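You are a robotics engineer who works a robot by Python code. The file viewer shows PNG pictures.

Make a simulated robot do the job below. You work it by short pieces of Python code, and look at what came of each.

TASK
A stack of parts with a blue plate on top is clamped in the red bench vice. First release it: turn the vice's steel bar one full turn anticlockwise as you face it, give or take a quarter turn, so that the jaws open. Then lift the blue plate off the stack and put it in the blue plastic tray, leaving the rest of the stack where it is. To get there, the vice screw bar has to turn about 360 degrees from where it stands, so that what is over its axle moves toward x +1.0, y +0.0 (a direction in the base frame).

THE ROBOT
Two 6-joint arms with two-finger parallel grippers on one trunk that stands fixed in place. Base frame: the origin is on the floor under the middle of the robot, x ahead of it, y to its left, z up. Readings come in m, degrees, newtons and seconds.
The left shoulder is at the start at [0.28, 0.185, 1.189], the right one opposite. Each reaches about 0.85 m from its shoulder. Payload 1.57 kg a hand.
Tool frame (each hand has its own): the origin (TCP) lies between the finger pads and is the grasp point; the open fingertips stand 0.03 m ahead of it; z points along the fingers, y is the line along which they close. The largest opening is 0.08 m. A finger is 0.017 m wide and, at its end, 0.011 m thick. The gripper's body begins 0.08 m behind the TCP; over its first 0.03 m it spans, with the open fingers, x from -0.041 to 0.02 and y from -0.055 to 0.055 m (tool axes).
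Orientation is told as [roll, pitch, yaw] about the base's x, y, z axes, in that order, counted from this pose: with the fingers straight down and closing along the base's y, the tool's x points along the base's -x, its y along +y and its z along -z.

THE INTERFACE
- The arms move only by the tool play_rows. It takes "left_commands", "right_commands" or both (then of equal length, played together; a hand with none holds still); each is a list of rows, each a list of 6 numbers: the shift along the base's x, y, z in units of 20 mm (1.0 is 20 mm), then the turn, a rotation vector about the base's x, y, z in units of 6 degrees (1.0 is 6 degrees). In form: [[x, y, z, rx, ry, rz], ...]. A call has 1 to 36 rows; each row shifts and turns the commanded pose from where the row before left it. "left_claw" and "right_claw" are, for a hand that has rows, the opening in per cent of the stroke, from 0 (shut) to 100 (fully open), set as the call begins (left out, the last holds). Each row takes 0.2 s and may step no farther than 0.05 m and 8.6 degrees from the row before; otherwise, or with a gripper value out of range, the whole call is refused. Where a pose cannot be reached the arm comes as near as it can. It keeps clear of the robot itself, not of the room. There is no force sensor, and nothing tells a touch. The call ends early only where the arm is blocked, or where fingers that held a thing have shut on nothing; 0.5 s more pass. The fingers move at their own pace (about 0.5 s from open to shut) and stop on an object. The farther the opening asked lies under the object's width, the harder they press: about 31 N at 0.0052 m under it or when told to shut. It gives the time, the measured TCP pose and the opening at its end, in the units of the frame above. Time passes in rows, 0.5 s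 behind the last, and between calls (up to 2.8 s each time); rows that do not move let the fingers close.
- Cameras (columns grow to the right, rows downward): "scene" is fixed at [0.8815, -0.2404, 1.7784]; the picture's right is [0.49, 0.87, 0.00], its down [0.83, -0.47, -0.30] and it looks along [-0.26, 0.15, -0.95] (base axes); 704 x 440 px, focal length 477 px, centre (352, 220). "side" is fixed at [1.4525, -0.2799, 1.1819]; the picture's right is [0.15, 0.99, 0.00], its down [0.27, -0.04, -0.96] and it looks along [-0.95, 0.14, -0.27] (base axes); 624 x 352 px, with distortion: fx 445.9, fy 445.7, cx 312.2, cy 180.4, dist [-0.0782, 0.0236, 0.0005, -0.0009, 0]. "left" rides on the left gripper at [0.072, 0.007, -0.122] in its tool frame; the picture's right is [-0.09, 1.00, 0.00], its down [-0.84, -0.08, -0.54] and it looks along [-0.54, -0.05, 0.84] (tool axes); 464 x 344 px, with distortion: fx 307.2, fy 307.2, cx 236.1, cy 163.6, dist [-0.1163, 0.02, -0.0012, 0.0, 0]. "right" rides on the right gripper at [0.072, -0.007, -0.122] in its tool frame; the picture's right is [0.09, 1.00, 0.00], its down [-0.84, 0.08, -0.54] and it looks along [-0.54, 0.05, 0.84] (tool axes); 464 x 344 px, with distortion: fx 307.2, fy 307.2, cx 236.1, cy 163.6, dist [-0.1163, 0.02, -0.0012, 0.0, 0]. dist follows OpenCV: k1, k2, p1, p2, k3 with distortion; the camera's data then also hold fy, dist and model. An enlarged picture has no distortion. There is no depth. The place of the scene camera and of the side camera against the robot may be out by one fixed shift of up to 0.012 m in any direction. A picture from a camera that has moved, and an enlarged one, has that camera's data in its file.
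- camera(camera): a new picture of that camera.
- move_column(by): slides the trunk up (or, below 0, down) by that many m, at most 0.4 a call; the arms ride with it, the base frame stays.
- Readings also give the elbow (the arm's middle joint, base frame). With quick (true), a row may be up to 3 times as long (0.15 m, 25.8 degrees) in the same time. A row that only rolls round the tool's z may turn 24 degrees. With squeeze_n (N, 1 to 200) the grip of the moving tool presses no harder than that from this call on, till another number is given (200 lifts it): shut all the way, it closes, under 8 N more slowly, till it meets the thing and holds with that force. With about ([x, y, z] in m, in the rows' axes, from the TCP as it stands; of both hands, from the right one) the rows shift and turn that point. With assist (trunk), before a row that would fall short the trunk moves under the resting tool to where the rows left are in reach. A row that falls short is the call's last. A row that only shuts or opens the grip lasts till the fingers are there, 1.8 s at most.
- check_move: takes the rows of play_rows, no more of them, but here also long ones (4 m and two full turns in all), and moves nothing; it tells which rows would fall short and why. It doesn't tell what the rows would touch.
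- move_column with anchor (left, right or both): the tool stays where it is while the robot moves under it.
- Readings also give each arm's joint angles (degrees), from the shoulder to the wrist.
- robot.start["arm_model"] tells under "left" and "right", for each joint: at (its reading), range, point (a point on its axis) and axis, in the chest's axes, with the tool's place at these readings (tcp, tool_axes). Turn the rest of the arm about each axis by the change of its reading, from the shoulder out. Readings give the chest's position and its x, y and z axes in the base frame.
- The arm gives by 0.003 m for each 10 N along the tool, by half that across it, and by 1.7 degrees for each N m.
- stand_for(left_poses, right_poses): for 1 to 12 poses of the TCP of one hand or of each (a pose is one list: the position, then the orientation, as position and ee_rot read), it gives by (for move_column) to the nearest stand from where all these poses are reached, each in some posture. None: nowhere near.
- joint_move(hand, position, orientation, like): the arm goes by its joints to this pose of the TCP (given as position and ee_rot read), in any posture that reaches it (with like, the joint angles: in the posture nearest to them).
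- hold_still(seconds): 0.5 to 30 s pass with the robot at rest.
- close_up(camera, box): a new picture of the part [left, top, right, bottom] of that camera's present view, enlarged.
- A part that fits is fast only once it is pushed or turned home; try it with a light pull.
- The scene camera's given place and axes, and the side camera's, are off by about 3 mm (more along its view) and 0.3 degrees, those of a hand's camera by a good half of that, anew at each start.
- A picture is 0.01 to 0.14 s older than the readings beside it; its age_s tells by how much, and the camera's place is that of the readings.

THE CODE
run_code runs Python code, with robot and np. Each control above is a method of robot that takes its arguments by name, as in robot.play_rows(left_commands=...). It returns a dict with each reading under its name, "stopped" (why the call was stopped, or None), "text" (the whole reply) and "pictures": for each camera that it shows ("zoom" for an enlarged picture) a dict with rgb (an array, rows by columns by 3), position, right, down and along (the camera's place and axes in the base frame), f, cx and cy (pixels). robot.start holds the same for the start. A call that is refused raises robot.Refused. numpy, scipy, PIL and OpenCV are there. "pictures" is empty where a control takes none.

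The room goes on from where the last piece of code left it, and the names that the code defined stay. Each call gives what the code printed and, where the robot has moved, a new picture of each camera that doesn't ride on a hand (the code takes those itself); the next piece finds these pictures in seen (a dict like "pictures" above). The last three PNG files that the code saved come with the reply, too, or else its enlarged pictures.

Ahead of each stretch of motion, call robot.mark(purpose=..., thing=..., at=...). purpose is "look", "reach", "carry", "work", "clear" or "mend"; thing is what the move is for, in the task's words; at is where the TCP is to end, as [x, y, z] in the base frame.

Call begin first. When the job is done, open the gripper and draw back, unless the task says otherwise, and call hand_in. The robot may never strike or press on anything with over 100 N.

Request:
begin()

```text
The code runs in /workdir/runs/start0.
time: 0.0
left_position: [0.5881, 0.1574, 1.0838]
left_ee_rot: [-0.1, 0.0, 0.1]
left_grip_width: 0.0802
left_joint angles: [-5.3, 10.0, 0.0, 129.0, 0.0, 41.0, 5.3]
left_elbow: [0.3732, 0.175, 1.5066]
right_position: [0.5402, -0.2819, 1.1499]
right_ee_rot: [-0.1, 0.0, -0.1]
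right_grip_width: 0.0798
right_joint angles: [20.5, -2.4, 0.0, 128.7, 0.0, 53.7, -20.5]
right_elbow: [0.2983, -0.1945, 1.5168]
trunk travel left (down, up): [-0.784, 0.206]
chest position: [0.28, -0.0005, 1.1873]
chest axes: [[1.0, 0.0, -0.0001], [0.0, 1.0, 0.0], [0.0001, 0.0, 1.0]]
at 0 s; pictures: scene, side
```

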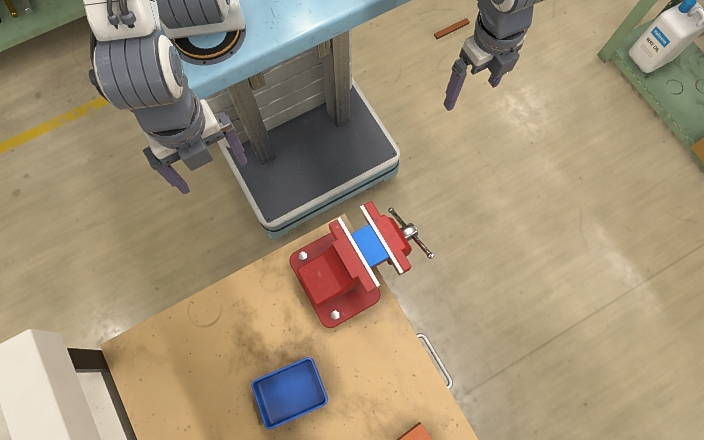

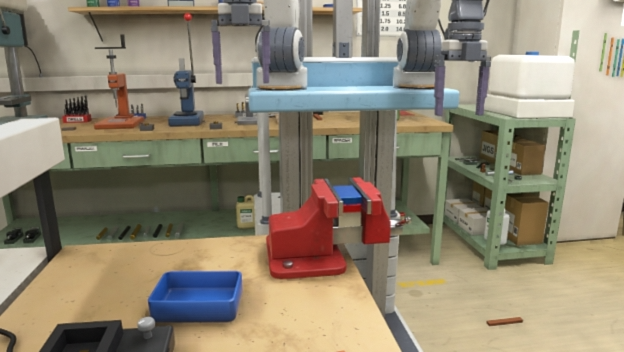

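```python
import json
print(robot.start.keys())
print(robot.start['arm_model'])
for k,v in robot.start['pictures'].items():
    print(k,{a:b for a,b in v.items() if a!='rgb'})
z1=robot.close_up(camera='scene',box=[320,185,450,300])
z2=robot.close_up(camera='side',box=[290,160,430,265])
for z in (z1,z2):
    print({a:(b if a!='rgb' else b.shape) for a,b in z['pictures']['zoom'].items()})
```

```text
dict_keys(['stopped', 'text', 'time', 'left_position', 'left_ee_rot', 'left_grip_width', 'left_joint angles', 'left_elbow', 'right_position', 'right_ee_rot', 'right_grip_width', 'right_joint angles', 'right_elbow', 'trunk travel left (down, up)', 'chest position', 'chest axes', 'pictures', 'arm_model'])
{'left': {'at': [-5.29, 9.99, 0.0, 128.99, 0.0, 41.01, 5.28], 'range': [[-112.0, 112.0], [-18.0, 155.0], [0.0, 0.0], [2.0, 147.0], [-164.0, 164.0], [-115.0, 115.0], [-172.0, 172.0]], 'point': [[-0.0001, 0.185, -0.0999], [-0.0001, 0.185, 0.0001], [0.0169, 0.1834, 0.0972], [0.0915, 0.1765, 0.3176], [0.1791, 0.1684, 0.2705], [0.3086, 0.1565, 0.121], [0.3086, 0.1565, 0.051]], 'axis': [[-0.0001, 0.0, 1.0], [0.0921, 0.9957, 0.0], [0.0, 0.0, 0.0], [0.0921, 0.9957, 0.0], [-0.6536, 0.0605, 0.7544], [0.0921, 0.9957, 0.0], [-0.0002, 0.0, 1.0]], 'slides': [False, False, False, False, False, False, False], 'tcp': [0.3086, 0.1565, -0.104], 'tool_axes': [[-1.0, 0.0001, -0.0002], [0.0001, 1.0, 0.0], [0.0002, 0.0, -1.0]]}, 'right': {'at': [20.49, -2.4, 0.0, 128.65, 0.0, 53.74, -20.49], 'range': [[-112.0, 112.0], [-18.0, 155.0], [0.0, 0.0], [2.0, 147.0], [-164.0, 164.0], [-115.0, 115.0], [-172.0, 172.0]], 'point': [[-0.0001, -0.185, -0.0999], [-0.0001, -0.185, 0.0001], [-0.004, -0.1835, 0.0986], [0.0202, -0.1926, 0.3299], [0.1103, -0.2262, 0.3034], [0.26, -0.2822, 0.1862], [0.26, -0.2822, 0.1162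]], 'axis': [[0.0001, 0.0, -1.0], [0.35, 0.9368, 0.0], [0.0, 0.0, 0.0], [0.35, 0.9368, 0.0], [0.7555, -0.2822, -0.5913], [0.3499, 0.9368, 0.0], [0.0002, -0.0001, -1.0]], 'slides': [False, False, False, False, False, False, False], 'tcp': [0.26, -0.2822, -0.0388], 'tool_axes': [[-1.0, -0.0001, -0.0002], [-0.0001, 1.0, -0.0001], [0.0002, -0.0001, -1.0]]}}
scene {'position': array([ 0.8815, -0.2404,  1.7784]), 'right': array([0.4924, 0.8704, 0.    ]), 'down': array([ 0.8309, -0.4701, -0.2978]), 'along': array([-0.2592,  0.1466, -0.9546]), 'f': 476.8, 'cx': 352.0, 'cy': 220.0, 'age_s': 0.097}
right {'position': array([ 0.4687, -0.2901,  1.2714]), 'right': array([-9.230e-02,  9.957e-01, -3.000e-04]), 'down': array([0.8368, 0.0777, 0.542 ]), 'along': array([ 0.5397,  0.0498, -0.8404]), 'f': 307.2, 'cx': 236.1, 'cy': 163.6, 'fy': 307.2, 'dist': array([-0.1163,  0.02  , -0.0012,  0.    ,  0.    ]), 'model': 'radial', 'age_s': 0.037}
left {'position': array([0.5161, 0.1639, 1.2065]), 'right': array([9.310e-02, 9.956e-01, 3.000e-04]), 'down': array([ 0.837 , -0.0785,  0.5415]), 'along': array([ 0.5392, -0.0501, -0.8406]), 'f': 307.2, 'cx': 236.1, 'cy': 163.6, 'fy': 307.2, 'dist': array([-0.1163,  0.02  , -0.0012,  0.    ,  0.    ]), 'model': 'radial', 'age_s': 0.044}
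side {'position': array([ 1.4525, -0.2799,  1.1819]), 'right': array([0.1477, 0.989 , 0.    ]), 'down': array([ 0.2651, -0.0396, -0.9634]), 'along': array([-0.9528,  0.1423, -0.2681]), 'f': 445.9, 'cx': 312.2, 'cy': 180.4, 'fy': 445.7, 'dist': array([-0.0782,  0.0236,  0.0005, -0.0009,  0.    ]), 'model': 'radial', 'age_s': 0.098}
{'position': array([ 0.8815, -0.2404,  1.7784]), 'right': array([0.4924, 0.8704, 0.    ]), 'down': array([ 0.8309, -0.4701, -0.2978]), 'along': array([-0.2592,  0.1466, -0.9546]), 'f': 1824.3, 'cx': 225.7, 'cy': 133.9, 'age_s': 0.097, 'rgb': (440, 704, 3)}
{'position': array([ 1.4525, -0.2799,  1.1819]), 'right': array([0.1477, 0.989 , 0.    ]), 'down': array([ 0.2651, -0.0396, -0.9634]), 'along': array([-0.9528,  0.1423, -0.2681]), 'f': 1474.5, 'cx': 152.2, 'cy': 67.8, 'age_s': 0.098, 'rgb': (350, 624, 3)}
at 0 s; pictures: 002_zoom.png, 003_zoom.png
```

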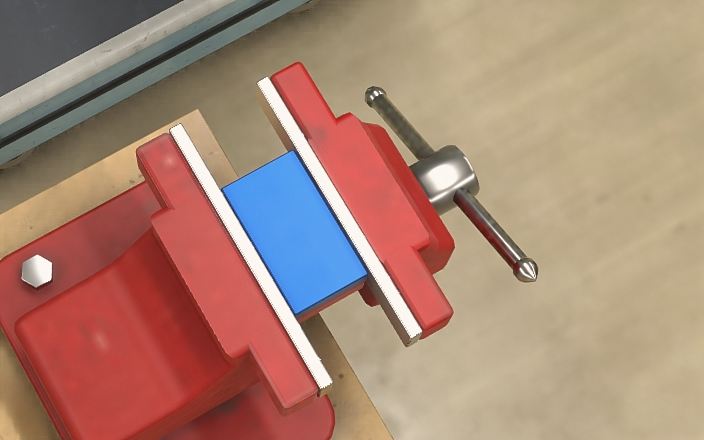

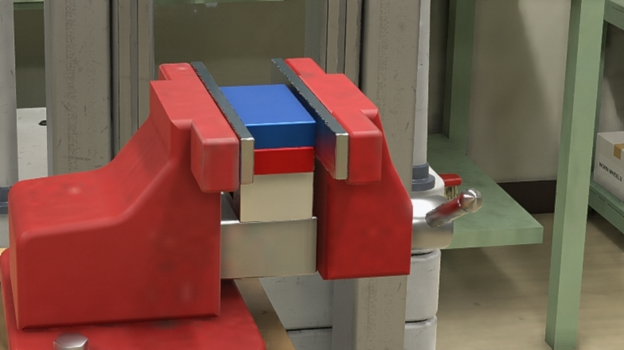

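```python
from PIL import Image
import cv2
def save(p,name,scale=1):
    im=Image.fromarray(p['rgb'])
    if scale!=1: im=im.resize((int(im.width*scale),int(im.height*scale)),Image.LANCZOS)
    im.save(name)
z3=robot.close_up(camera='side',box=[350,190,454,248])['pictures']['zoom']
cl=robot.camera(camera='left')['pictures']['left']
cr=robot.camera(camera='right')['pictures']['right']
save(z3,'z3.png',2);save(cl,'cl.png',2);save(cr,'cr.png',2)
print({a:(b if a!='rgb' else b.shape) for a,b in z3.items()})
```

```text
{'position': array([ 1.4525, -0.2799,  1.1819]), 'right': array([0.1477, 0.989 , 0.    ]), 'down': array([ 0.2651, -0.0396, -0.9634]), 'along': array([-0.9528,  0.1423, -0.2681]), 'f': 2638.1, 'cx': -223.8, 'cy': -55.3, 'age_s': 0.098, 'rgb': (350, 624, 3)}
at 0 s; pictures: z3.png, cl.png, cr.png
```

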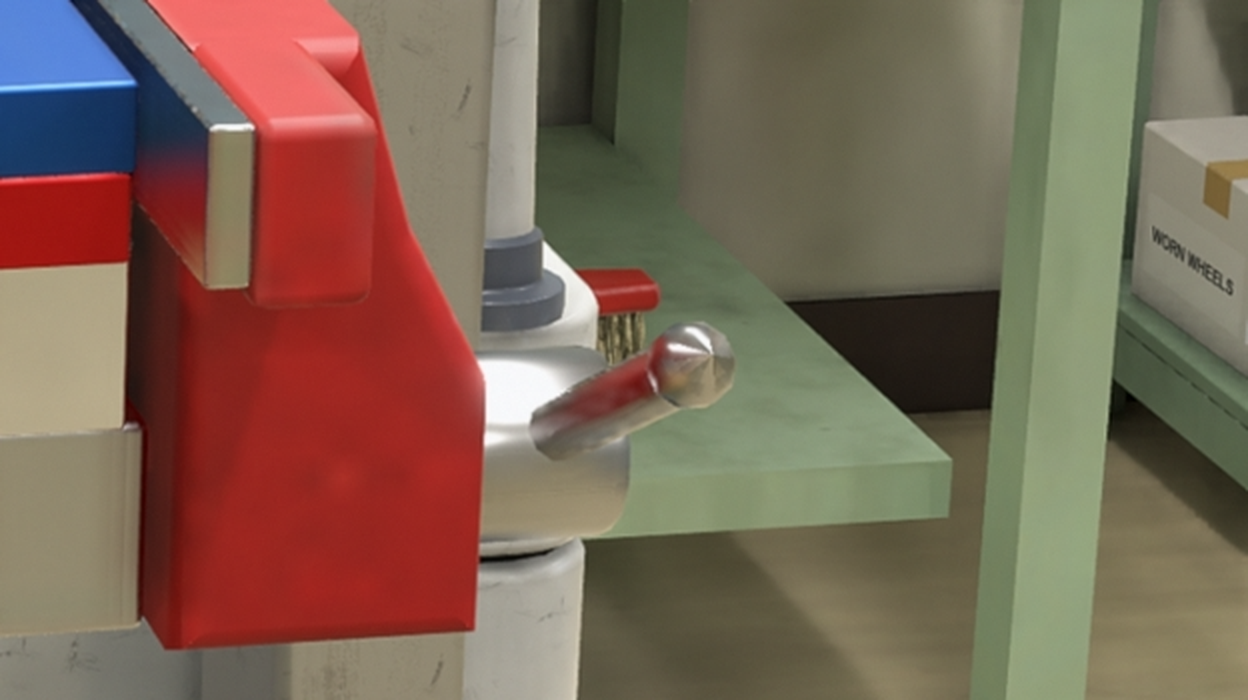

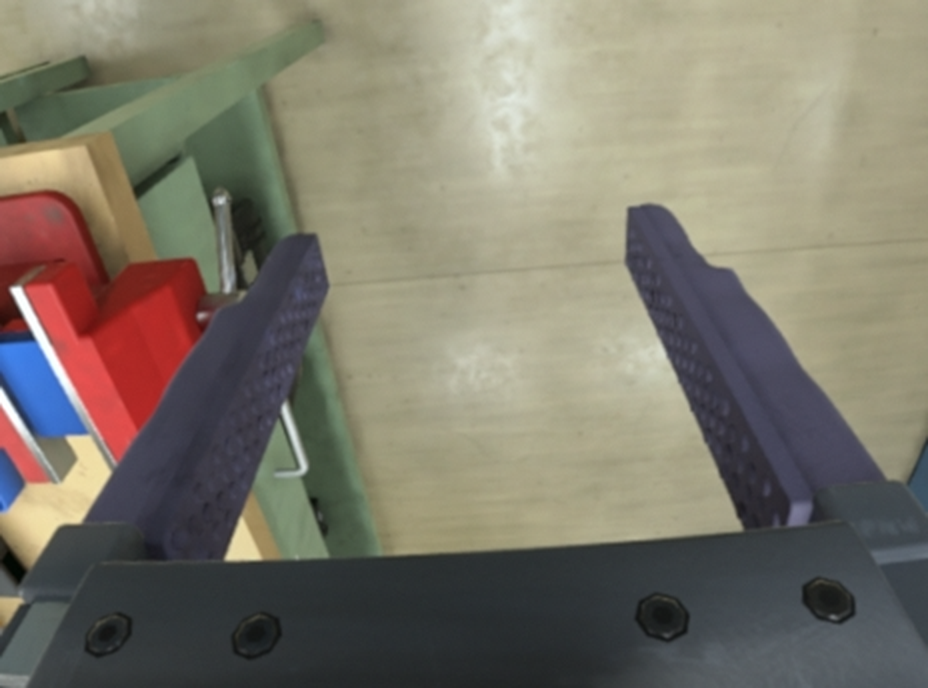

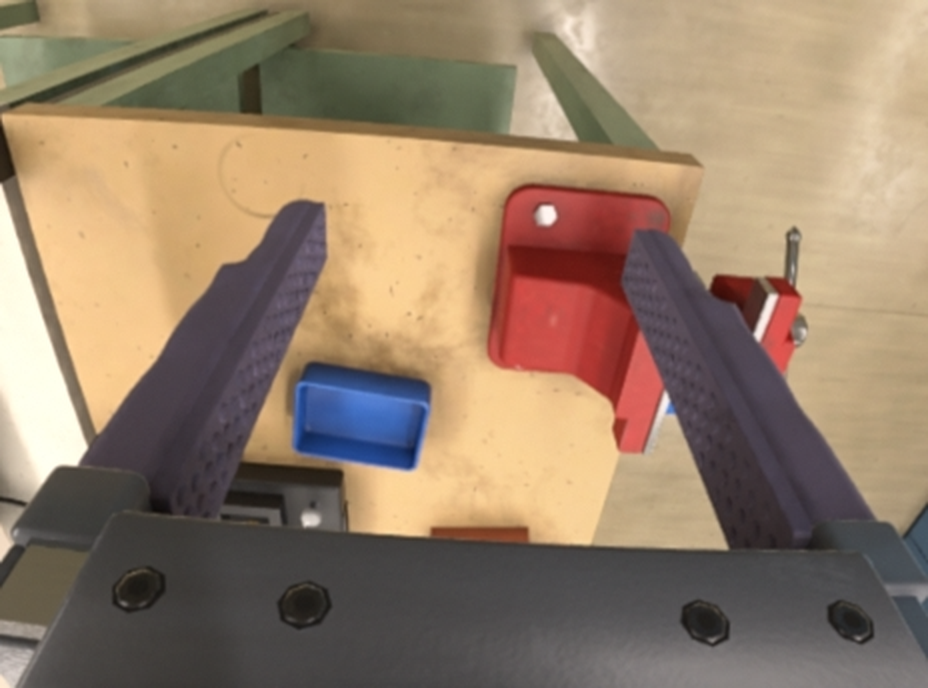

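```python
def ray(p,u,v):
    fy=p.get('fy',p['f'])
    if 'dist' in p and p['dist'] is not None:
        K=np.array([[p['f'],0,p['cx']],[0,fy,p['cy']],[0,0,1.]])
        x,y=cv2.undistortPoints(np.array([[[u,v]]],float),K,np.array(p['dist'],float))[0,0]
    else:
        x,y=(u-p['cx'])/p['f'],(v-p['cy'])/fy
    d=np.array(p['along'])+x*np.array(p['right'])+y*np.array(p['down'])
    return np.array(p['position']),d/np.linalg.norm(d)
def proj(p,X):
    X=np.atleast_2d(X).astype(float)
    d=X-np.array(p['position'])
    c=np.stack([d@p['right'],d@p['down'],d@p['along']],1)
    K=np.array([[p['f'],0,p['cx']],[0,p.get('fy',p['f']),p['cy']],[0,0,1.]])
    dist=np.array(p['dist'],float) if p.get('dist') is not None else np.zeros(5)
    return cv2.projectPoints(c,np.zeros(3),np.zeros(3),K,dist)[0][:,0]
def tri(obs):
    A=np.zeros((3,3));b=np.zeros(3);R=[]
    for p,u,v in obs:
        o,d=ray(p,u,v);M=np.eye(3)-np.outer(d,d);A+=M;b+=M@o;R.append((M,o))
    X=np.linalg.solve(A,b)
    return X,[round(float(np.linalg.norm(M@(X-o))),4) for M,o in R]
def onplane(p,u,v,ax,val):
    o,d=ray(p,u,v);return o+d*(val-o[ax])/d[ax]
np.set_printoptions(precision=4,suppress=True)
Z1=z1['pictures']['zoom'];Z2=z2['pictures']['zoom']
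zl=robot.close_up(camera='left',box=[0,80,160,250])['pictures']['zoom']
zr=robot.close_up(camera='right',box=[290,100,440,240])['pictures']['zoom']
zs=robot.close_up(camera='scene',box=[335,195,453,285])['pictures']['zoom']
save(zl,'zl.png',2);save(zr,'zr.png',2);save(zs,'zs.png',2)
print(zl['rgb'].shape,zr['rgb'].shape,zs['rgb'].shape)
print('ball near',tri([(Z1,526,269),(z3,692/2,365/2)]))
```

```text
(348, 464, 3) (348, 464, 3) (440, 704, 3)
ball near (array([ 0.7784, -0.015 ,  0.9152]), [0.0001, 0.0001])
at 0 s; pictures: zl.png, zr.png, zs.png
```

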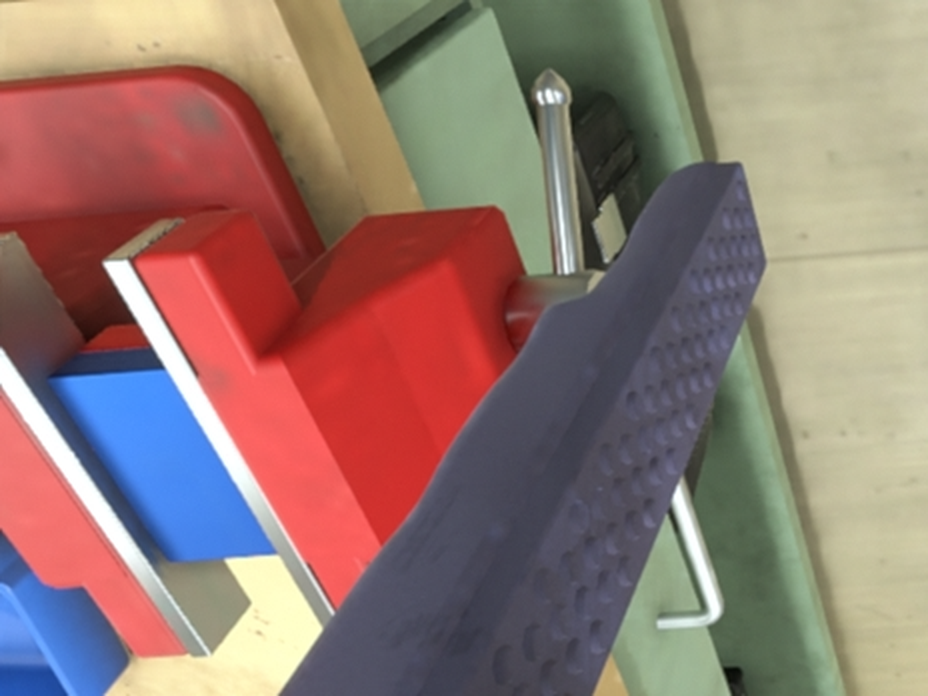

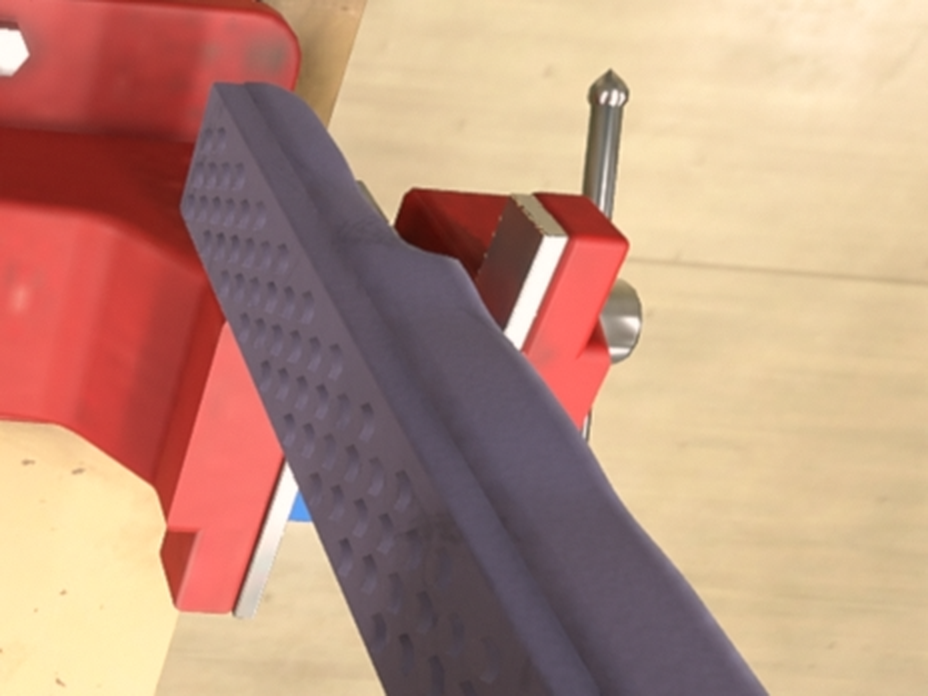

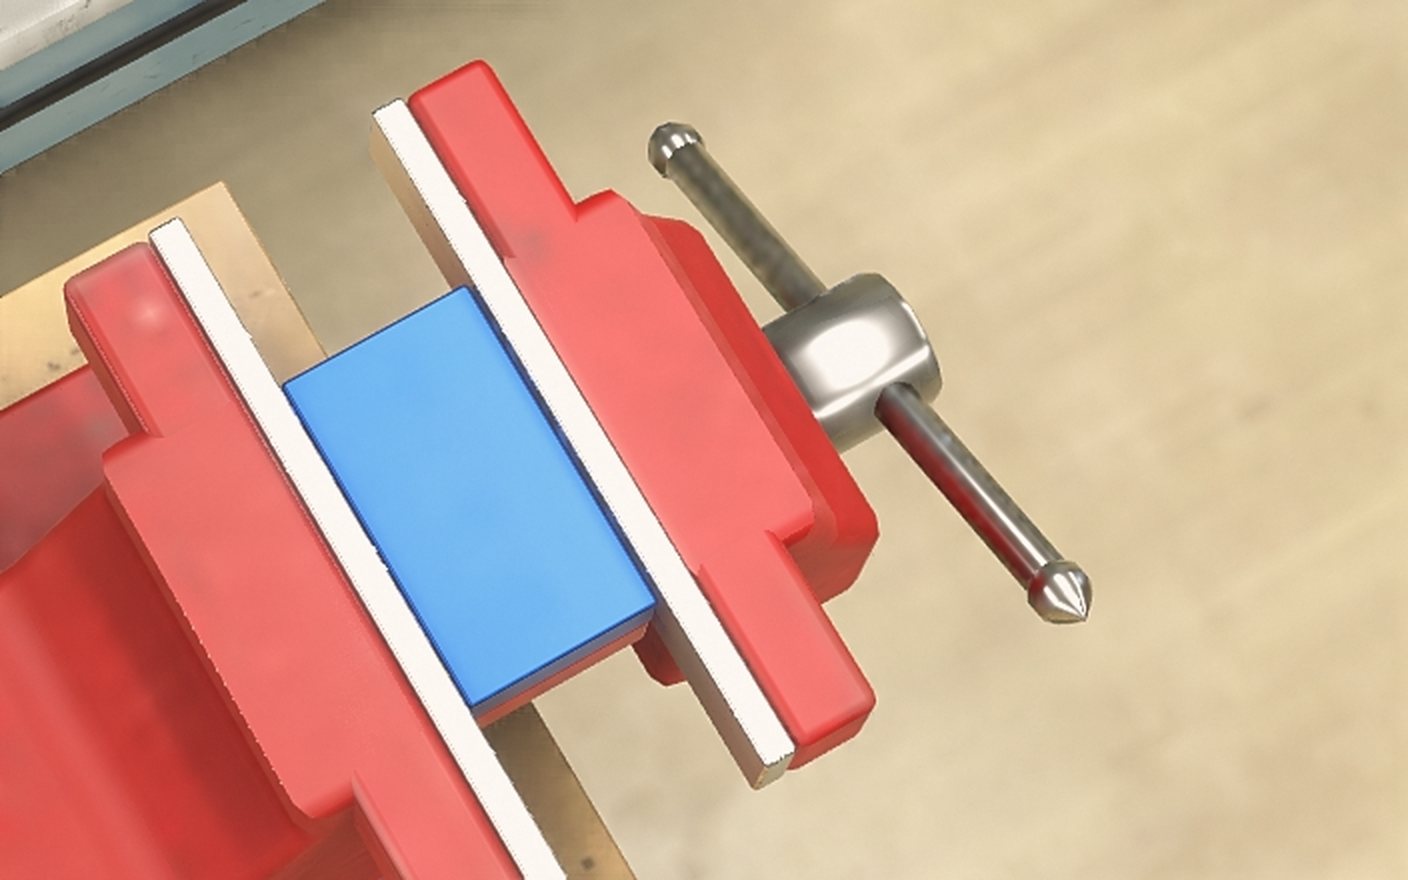

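```python
def h(p,u,v,s=2): return (p,(u+.5)/s-.5,(v+.5)/s-.5)
print('far ball  s,l,r',tri([h(zs,676,150),h(zl,551,93),h(zr,609,93)]))
print('far ball  l,r',tri([h(zl,551,93),h(zr,609,93)]))
print('far ball  s,l',tri([h(zs,676,150),h(zl,551,93)]))
print('near ball',tri([h(zs,1059,592),h(z3,692,365)]))
# moving jaw insert top corners (robot side)
print('jaw corner -x,-y  l,r',tri([h(zl,104,262),h(zr,545,235)]))
print('jaw corner -x,-y  s,side',tri([h(zs,374,113),(Z2,272,60)]))
print('jaw corner -x,+y  l,r',tri([h(zl,130,259),h(zr,568,237)]))
print('jaw corner -x,+y  s,l',tri([h(zl,130,259),h(zs,402,99)]))
print('jaw corner +x,-y',tri([h(zs,766,766),h(z3,211,127)]))
print('jaw corner +x,+y',tri([h(zs,794,751),h(z3,253,126)]))
print('plate +x,+y',tri([h(zs,655,603),h(z3,136,83)]))
print('plate -x,+y',tri([h(zs,467,286),(Z2,285,84)]))
print('plate -x,-y',tri([h(zs,284,386),h(zl,49,378)]))
print('plate +x,-y',tri([h(zs,471,707),h(zl,168,561)]))
print('fixed jaw +x,+y l,r',tri([h(zl,209,654),h(zr,252,617)]))
print('fixed jaw +x,+y s,side',tri([(Z1,332,383),(Z2,253,138)]))
```

```text
far ball  s,l,r (array([ 0.6434, -0.0133,  0.8278]), [0.002, 0.0015, 0.0015])
far ball  l,r (array([ 0.6419, -0.0139,  0.8294]), [0.0006, 0.0006])
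far ball  s,l (array([ 0.6441, -0.0135,  0.8284]), [0.0016, 0.0016])
near ball (array([ 0.7786, -0.0154,  0.9153]), [0.0002, 0.0002])
jaw corner -x,-y  l,r (array([ 0.6366, -0.0877,  0.9456]), [0.0004, 0.0004])
jaw corner -x,-y  s,side (array([ 0.6431, -0.0884,  0.956 ]), [0.0, 0.0])
jaw corner -x,+y  l,r (array([ 0.6368, -0.0812,  0.9451]), [0.0003, 0.0003])
jaw corner -x,+y  s,l (array([ 0.6386, -0.081 ,  0.9443]), [0.0015, 0.0015])
jaw corner +x,-y (array([ 0.7846, -0.0888,  0.9564]), [0.0, 0.0])
jaw corner +x,+y (array([ 0.7847, -0.083 ,  0.9563]), [0.0, 0.0])
plate +x,+y (array([ 0.7485, -0.0899,  0.9515]), [0.0, 0.0])
plate -x,+y (array([ 0.6798, -0.0894,  0.952 ]), [0.0001, 0.0001])
plate -x,-y (array([ 0.6753, -0.1277,  0.9393]), [0.0018, 0.0018])
plate +x,-y (array([ 0.745 , -0.1284,  0.9397]), [0.0022, 0.0022])
fixed jaw +x,+y l,r (array([ 0.7775, -0.1295,  0.9462]), [0.0004, 0.0004])
fixed jaw +x,+y s,side (array([ 0.7848, -0.1305,  0.9565]), [0.0001, 0.0001])
at 0 s; pictures: none, as the robot has not moved
```

```python
f1=robot.close_up(camera='side',box=[400,50,525,125])['pictures']['zoom']
f2=robot.close_up(camera='scene',box=[420,40,538,114])['pictures']['zoom']
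f3=robot.close_up(camera='side',box=[180,20,305,95])['pictures']['zoom']
def overlay(p,pts,name,s=2,shift=np.zeros(3),col=(255,255,0)):
    im=np.array(Image.fromarray(p['rgb']).resize((p['rgb'].shape[1]*s,p['rgb'].shape[0]*s),Image.LANCZOS))
    for u,v in proj(p,np.array(pts)+shift):
        if abs(u)<5000 and abs(v)<5000:
            cv2.drawMarker(im,(int(round((u+.5)*s-.5)),int(round((v+.5)*s-.5))),col,cv2.MARKER_CROSS,10,1)
    Image.fromarray(im).save(name)
def tips(P):
    return [np.array(P)+[a*0.0085,b*c,-0.03] for a in(-1,1) for b in(-1,1) for c in(0.04,0.051)]
SH=np.array([0.007,-0.001,0.0105])
overlay(f1,tips(robot.start['left_position']),'f1.png',shift=SH)
overlay(f2,tips(robot.start['left_position']),'f2.png',shift=SH)
overlay(f3,tips(robot.start['right_position']),'f3.png',shift=SH)
```

```text
at 0 s; pictures: f1.png, f2.png, f3.png
```

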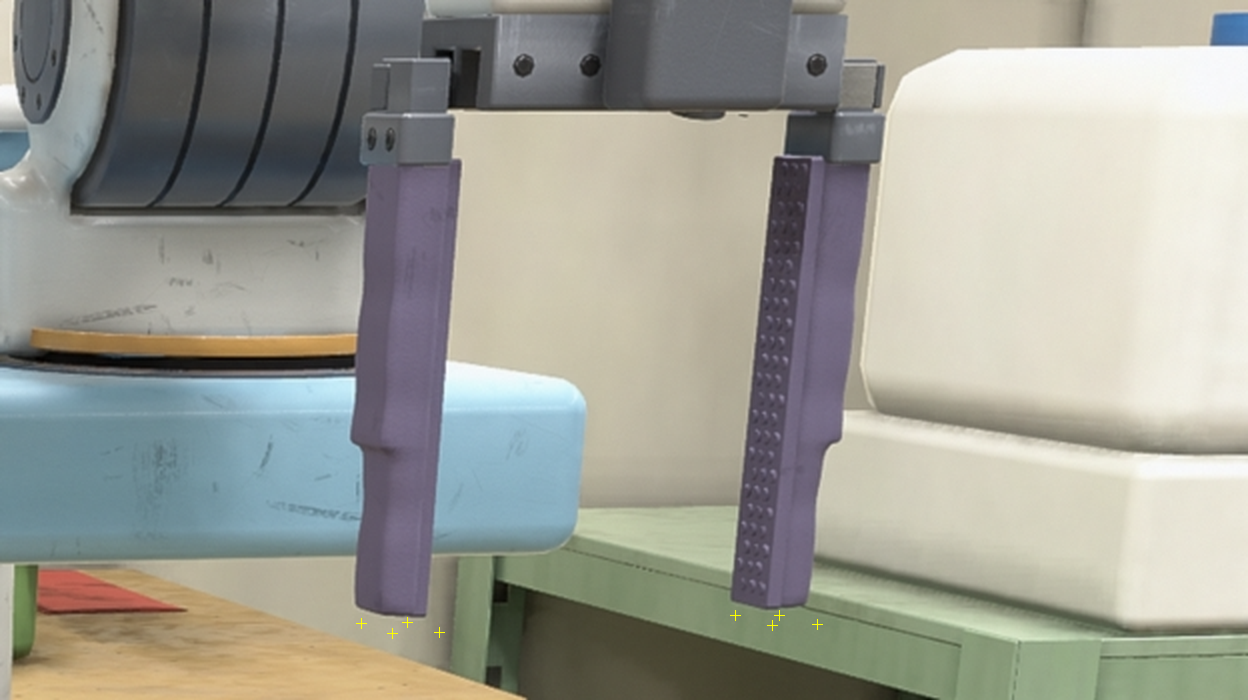

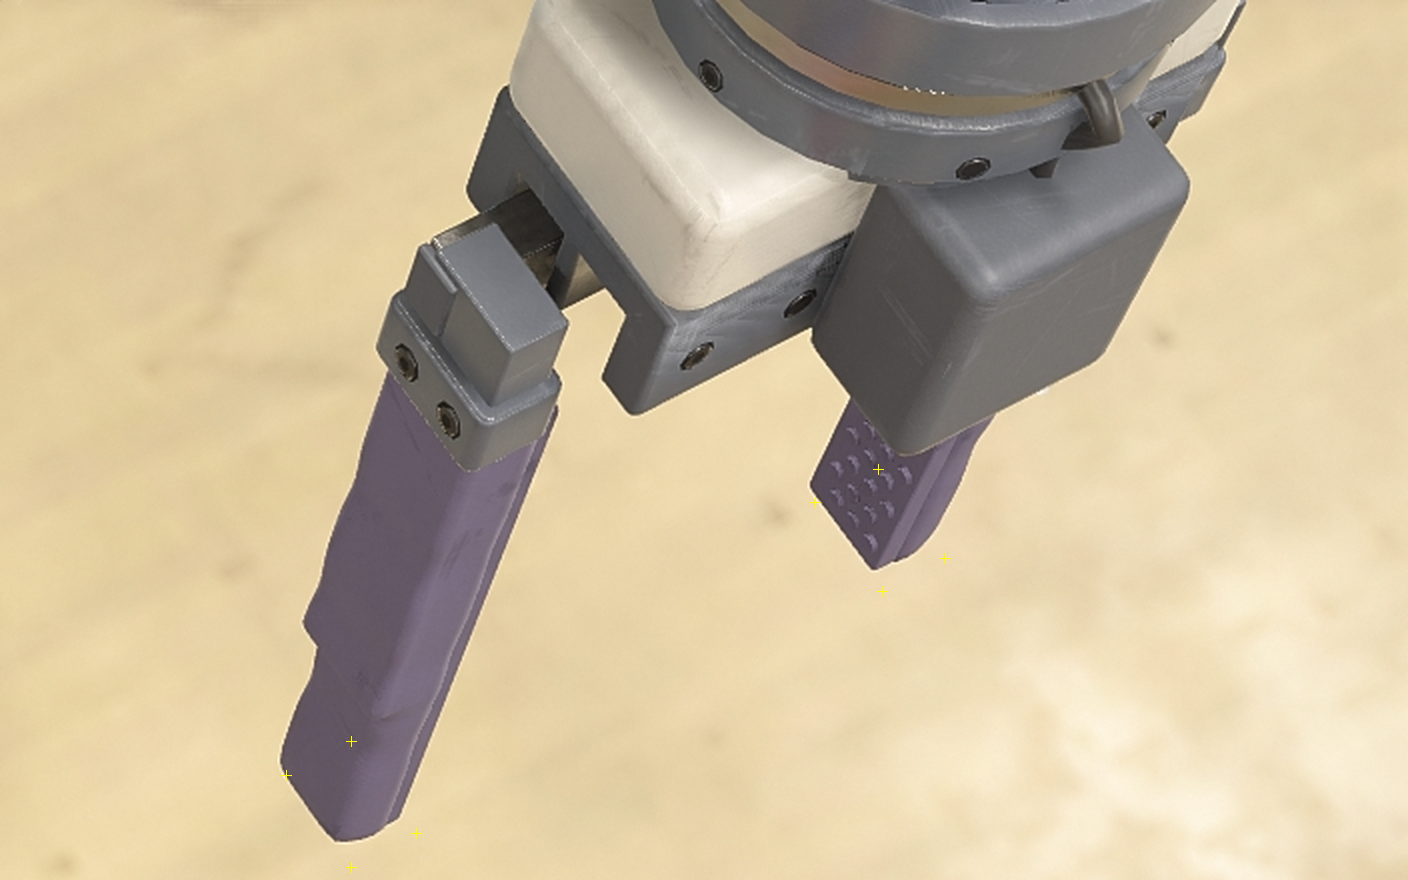

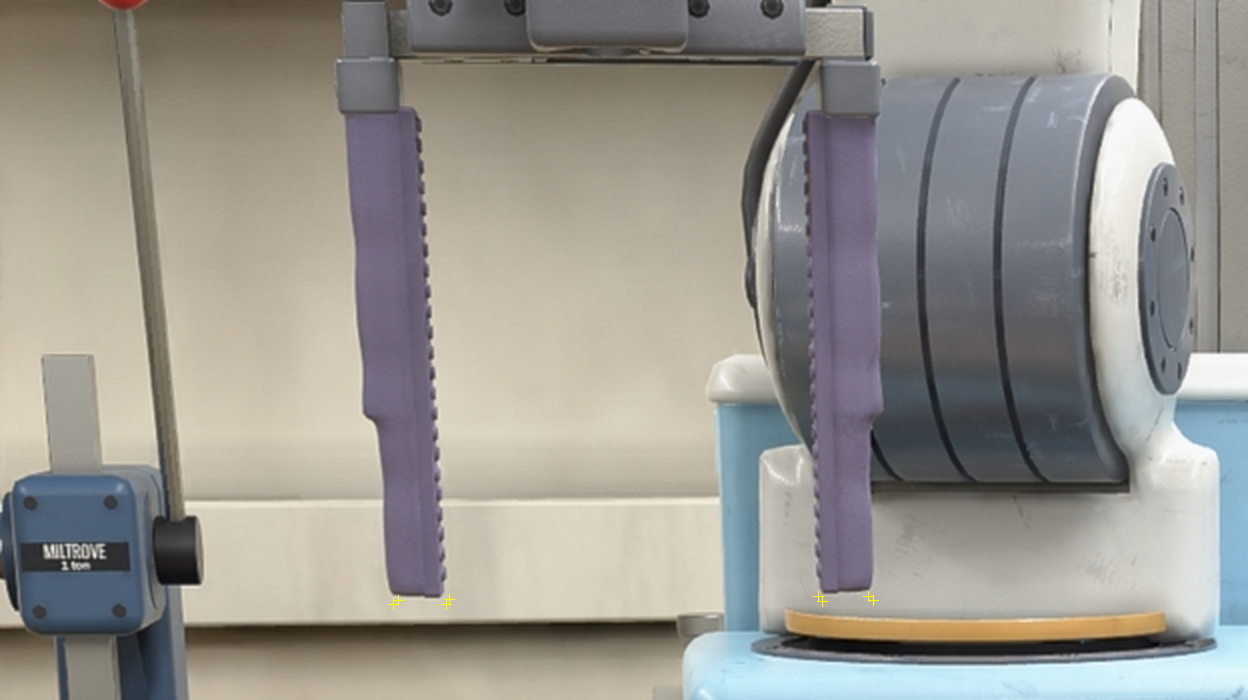

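```python
t1=robot.close_up(camera='scene',box=[225,350,355,435])['pictures']['zoom']
t2=robot.close_up(camera='side',box=[135,260,260,330])['pictures']['zoom']
t3=robot.close_up(camera='side',box=[305,172,409,230])['pictures']['zoom']
save(t1,'t1.png',2);save(t2,'t2.png',2);save(t3,'t3.png',2)
print('jaw front top corner',tri([h(zs,877,528),h(z3,484,375)])[0]-SH)
print('jaw front bottom corner',tri([h(zs,862,580),h(z3,474,628)])[0]-SH)
print('hub end',onplane(*h(zs,880,275),2,0.867+SH[2])-SH,onplane(*h(zs,942,385),2,0.867+SH[2])-SH)
print('bar dia',np.linalg.norm(onplane(*h(zr,590,150),2,0.84)-onplane(*h(zr,620,152),2,0.84)))
```

```text
jaw front top corner [ 0.7423 -0.0351  0.8934]
jaw front bottom corner [ 0.7438 -0.0347  0.8538]
hub end [ 0.6937 -0.0011  0.867 ] [ 0.7195 -0.0024  0.867 ]
bar dia 0.0102133096309148
at 0 s; pictures: t1.png, t2.png, t3.png
```

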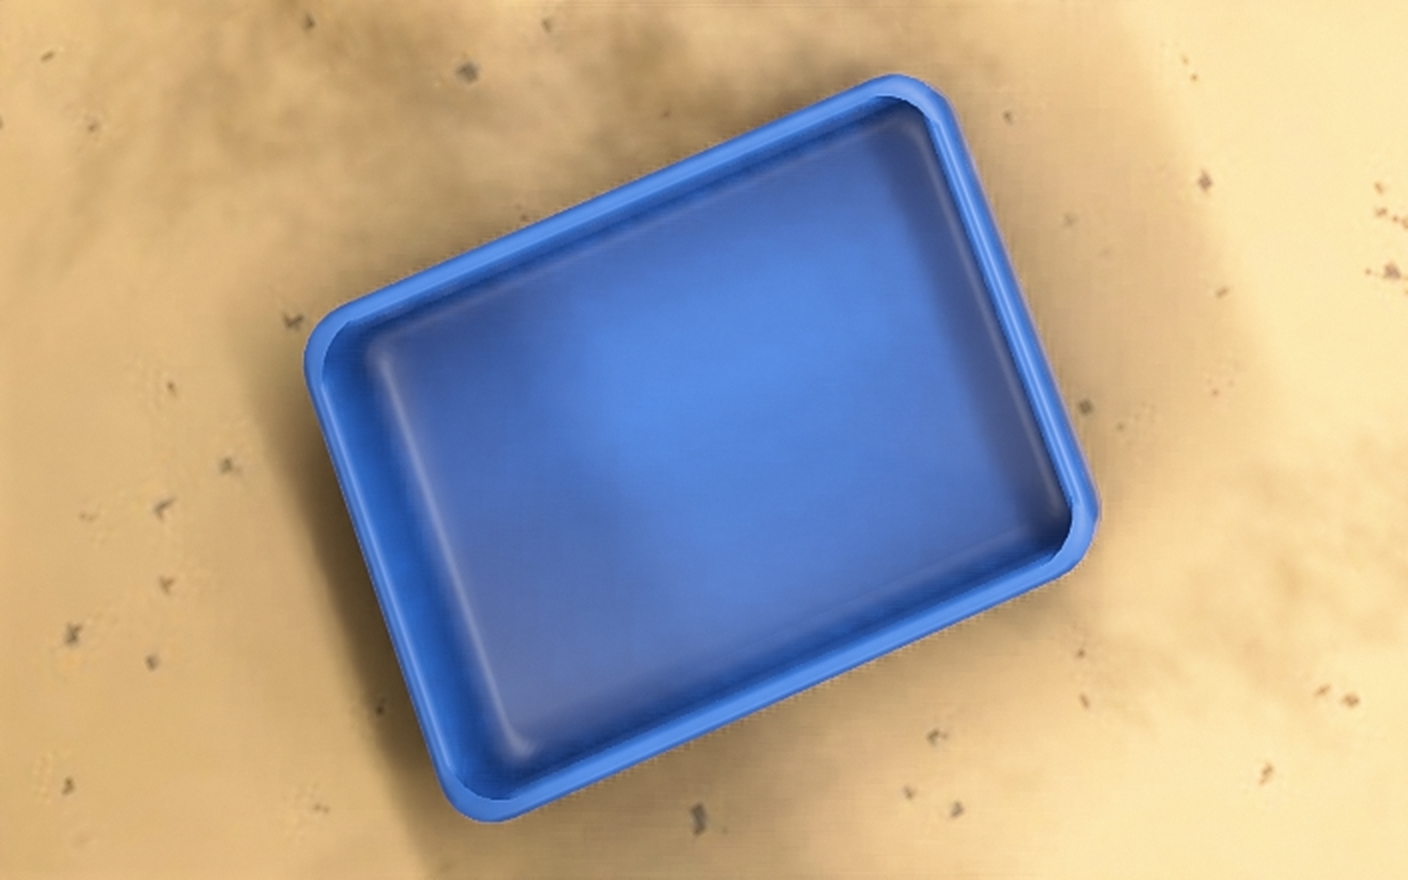

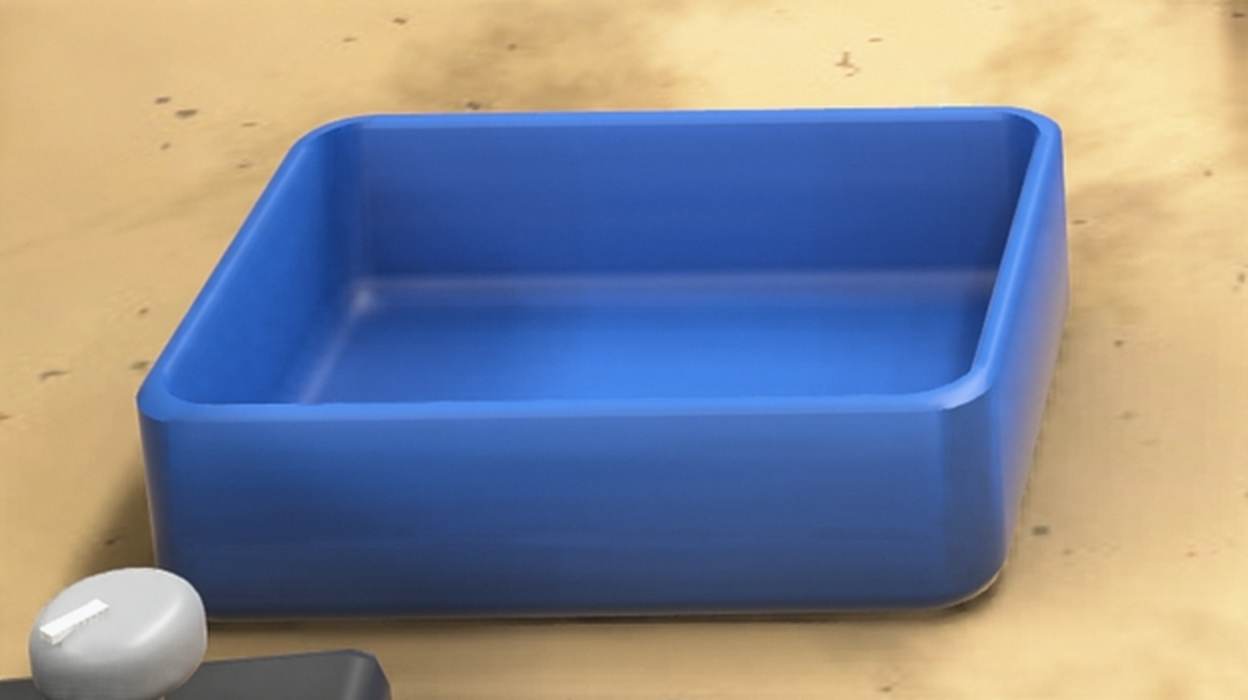

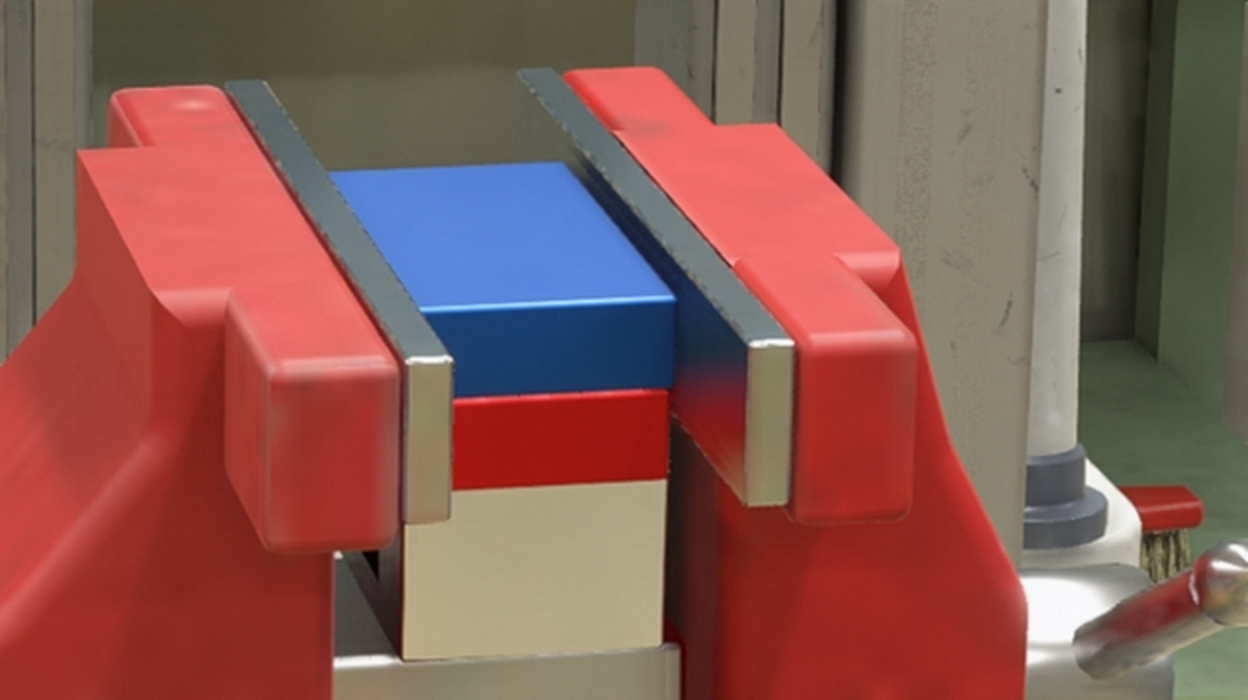

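```python
TR=[tri([h(t1,*a),h(t2,*b)]) for a,b in [((326,333),(320,130)),((917,90),(1040,116)),((1083,545),(968,394)),((472,803),(160,405))]]
for t in TR: print(t[0]-SH,t[1])
TRc=np.array([t[0]-SH for t in TR]);print(TRc.mean(0),np.degrees(np.arctan2(*(TRc[1]-TRc[0]+TRc[2]-TRc[3])[[1,0]])))
print('tray bottom',onplane(*h(t2,560,616),0,(TRc[2,0]+TRc[3,0])/2+SH[0]+0.002)-SH)
print('plate top/bottom/red bottom',[onplane(*h(t3,670,v),0,0.7485)-SH for v in(296,389,480,643)])
from scipy.spatial.transform import Rotation as Rot
R0=np.diag([-1.,1,-1])
def Rof(e): return Rot.from_euler('xyz',e,degrees=True).as_matrix()@R0
def eof(R): return Rot.from_matrix(R@R0.T).as_euler('xyz',degrees=True)
def fk(hand,q,chest):
    m=robot.start['arm_model'][hand];R=np.eye(3);t=np.zeros(3);pts=[]
    for i in range(7):
        a=np.array(m['axis'][i]);p=np.array(m['point'][i]);pts.append(R@p+t+chest)
        if np.linalg.norm(a)<.5: continue
        Ri=Rot.from_rotvec(a/np.linalg.norm(a)*np.radians(q[i]-m['at'][i])).as_matrix()
        t=t+R@(p-Ri@p);R=R@Ri
    return R@np.array(m['tcp'])+t+chest,R@np.array(m['tool_axes']).T,pts
from scipy.optimize import least_squares
def ik(hand,P,R,q0,chest=np.array([0.28,0,1.1873])):
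    def f(q):
        p,r,_=fk(hand,q,chest);return np.r_[(p-P)*10,Rot.from_matrix(r@R.T).as_rotvec(),q[2]*.01]
    s=least_squares(f,np.array(q0,float));return s.x,s.cost
C=np.array([0.707,-0.014,0.867])
for el in range(60,-330,-45):
    P=C+[0.052*np.cos(np.radians(el)),0.018,0.052*np.sin(np.radians(el))]
    print(el,np.round(ik('left',P,Rof([-90,0,0]),[0,60,0,80,90,90,-50])[0],0),np.round(ik('left',P,Rof([-90,0,0]),[0,60,0,80,-90,90,50])[0],0))
```

```text
[ 0.8068 -0.4083  0.8542] [0.0017, 0.0017]
[ 0.8216 -0.2976  0.8558] [0.0005, 0.0005]
[ 0.9024 -0.3075  0.855 ] [0.0001, 0.0001]
[ 0.8873 -0.4183  0.8542] [0.0001, 0.0001]
[ 0.8545 -0.3579  0.8548] 82.30620147801547
tray bottom [ 0.8969 -0.3656  0.8218]
plate top/bottom/red bottom [array([ 0.7415, -0.0896,  0.9413]), array([ 0.7415, -0.0892,  0.9273]), array([ 0.7415, -0.0888,  0.9135]), array([ 0.7415, -0.088 ,  0.8884])]
60 [  6.  86.   0.  76.  85.  92. -72.] [  6.  86.  -0.  76. -95. 268. 108.]
15 [  5.  94.  -0.  62.  85.  92. -65.] [  5.  94.  -0.  62. -95. 268. 115.]
-30 [  5. 101.  -0.  53.  85.  92. -64.] [   5.  101.   -0.   53. -275.   92.  -64.]
-75 [  6. 103.  -0.  58.  85.  92. -71.] [  6. 103.   0.  58. -95. 268. 109.]
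-120 [  6.  99.   0.  72.  84.  91. -80.] [  6.  99.   0.  72. -96. 269. 100.]
-165 [  7.  92.  -0.  85.  83.  90. -87.] [  7.  92.   0.  85. -97. 270.  93.]
-210 [  7.  85.  -0.  91.  83.  90. -86.] [  7.  85.   0.  91. -97. 270.  94.]
-255 [  6.  82.   0.  88.  84.  91. -80.] [  6.  82.   0.  88. -96. 269. 100.]
-300 [  6.  86.   0.  76.  85.  92. -72.] [  6.  86.  -0.  76. -95. 268. 108.]
at 0 s; pictures: none, as the robot has not moved
```

```python
def rows_of(P0,Rz,poses):
    rows=[];p,r=np.array(P0,float),Rz
    for P,R in poses:
        rows.append([float(x) for x in np.r_[(np.array(P)-p)/0.02,np.degrees(Rot.from_matrix(R@r.T).as_rotvec())/6]]);p,r=np.array(P),R
    return rows
def ease(n,a=.25):
    t=np.linspace(0,1,2001);v=np.clip(np.minimum(t,1-t)/a,0,1);v=v*v*(3-2*v);s=np.cumsum(v);s/=s[-1]
    return np.interp(np.arange(1,n+1)/n,t,s)
def slerp(Ra,Rb,s): return Rot.from_rotvec(Rot.from_matrix(Rb@Ra.T).as_rotvec()*s).as_matrix()@Ra
def bez(pts,s):
    pts=[np.array(p,float) for p in pts]
    while len(pts)>1: pts=[a+(b-a)*s for a,b in zip(pts,pts[1:])]
    return pts[0]
st=robot.start
Pl=np.array(st['left_position']);Rl=Rof(st['left_ee_rot'])
RL=Rof([-90,0,0]);rad=0.052
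def circ(el,y): return np.array([C[0]+rad*np.cos(np.radians(el)),y,C[2]+rad*np.sin(np.radians(el))])
Ppre=circ(66,0.05)
poses=[(bez([Pl,Ppre+[0,0.07,0],Ppre],s),slerp(Rl,RL,s)) for s in ease(16)]
rows=rows_of(Pl,Rl,poses)
print(np.abs(np.array(rows)).max(0))
ck=robot.check_move(left_commands=rows);print(ck['text'])
ck2=robot.check_move(left_commands=rows_of(Pl,Rl,poses+[(circ(e,0.004),RL) for e in np.linspace(66,-310,18)]));print(ck2['text'])
```

```text
[0.9631 0.5268 1.1643 1.2486 0.0011 0.0011]
every row is in reach
every row is in reach
at 0 s; pictures: scene, side
```

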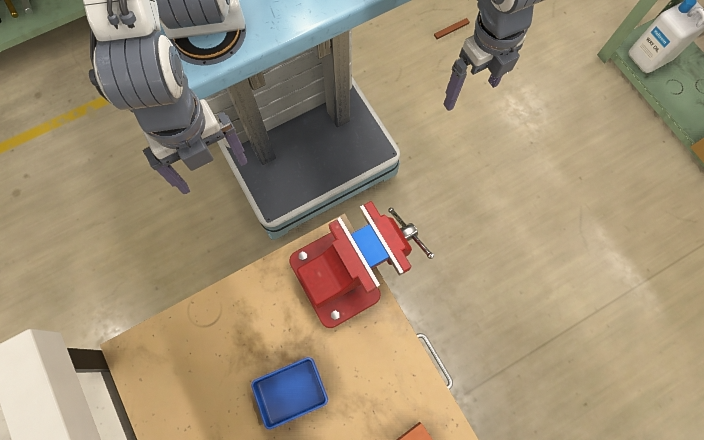

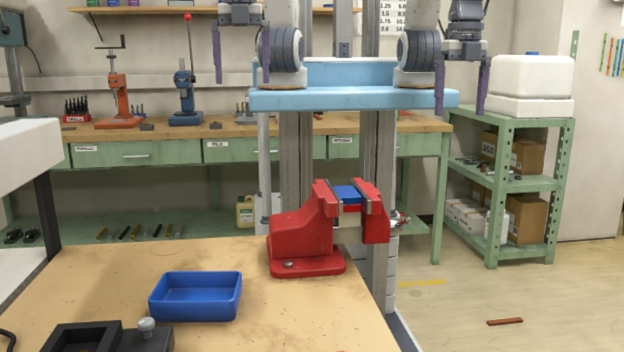

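```python
robot.mark(purpose='reach',thing="vice's steel bar",at=[float(x) for x in circ(66,0.004)])
r=robot.play_rows(left_commands=rows,left_claw=0);print(r['text']);print(Ppre)
a1=robot.close_up(camera='side',box=[350,180,475,250])['pictures']['zoom']
a2=robot.close_up(camera='scene',box=[360,185,490,270])['pictures']['zoom']
a3=robot.camera(camera='left')['pictures']['left']
def tipsC(P,R): return [np.array(P)+R@np.array([a*0.0085,b*0.011,0.03]) for a in(-1,1) for b in(-1,0,1)]
B1=np.array([0.7716,-0.0144,0.9048]);B2=np.array([0.6419,-0.0139,0.8294])
pts=tipsC(r['left_position'],Rof(r['left_ee_rot']))+[B1,B2,C+[0,0.013,0]]
overlay(a1,pts,'a1.png',shift=SH);overlay(a2,pts,'a2.png',shift=SH);overlay(a3,pts,'a3.png',s=3)
```

```text
time: 3.6
left_position: [0.7284, 0.0501, 0.9161]
left_ee_rot: [-89.5, -0.1, 0.0]
left_grip_width: 0.0
left_joint angles: [11.2, 85.0, 0.0, 76.3, 79.2, 93.2, -71.7]
left_elbow: [0.6048, 0.2511, 1.1846]
right_position: [0.5403, -0.2819, 1.1498]
right_ee_rot: [-0.1, 0.0, -0.1]
right_grip_width: 0.0798
right_joint angles: [20.5, -2.4, 0.0, 128.7, 0.0, 53.7, -20.5]
right_elbow: [0.2983, -0.1945, 1.5168]
left joints allow a turn about the tool's z of: [100.0, -240.0]
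trunk travel left (down, up): [-0.784, 0.206]
chest position: [0.28, -0.0005, 1.1873]
chest axes: [[1.0, 0.0, -0.0001], [0.0, 1.0, 0.0], [0.0001, 0.0, 1.0]]
[0.7282 0.05   0.9145]
at 4 s; pictures: scene, side, a1.png, a2.png, a3.png
```

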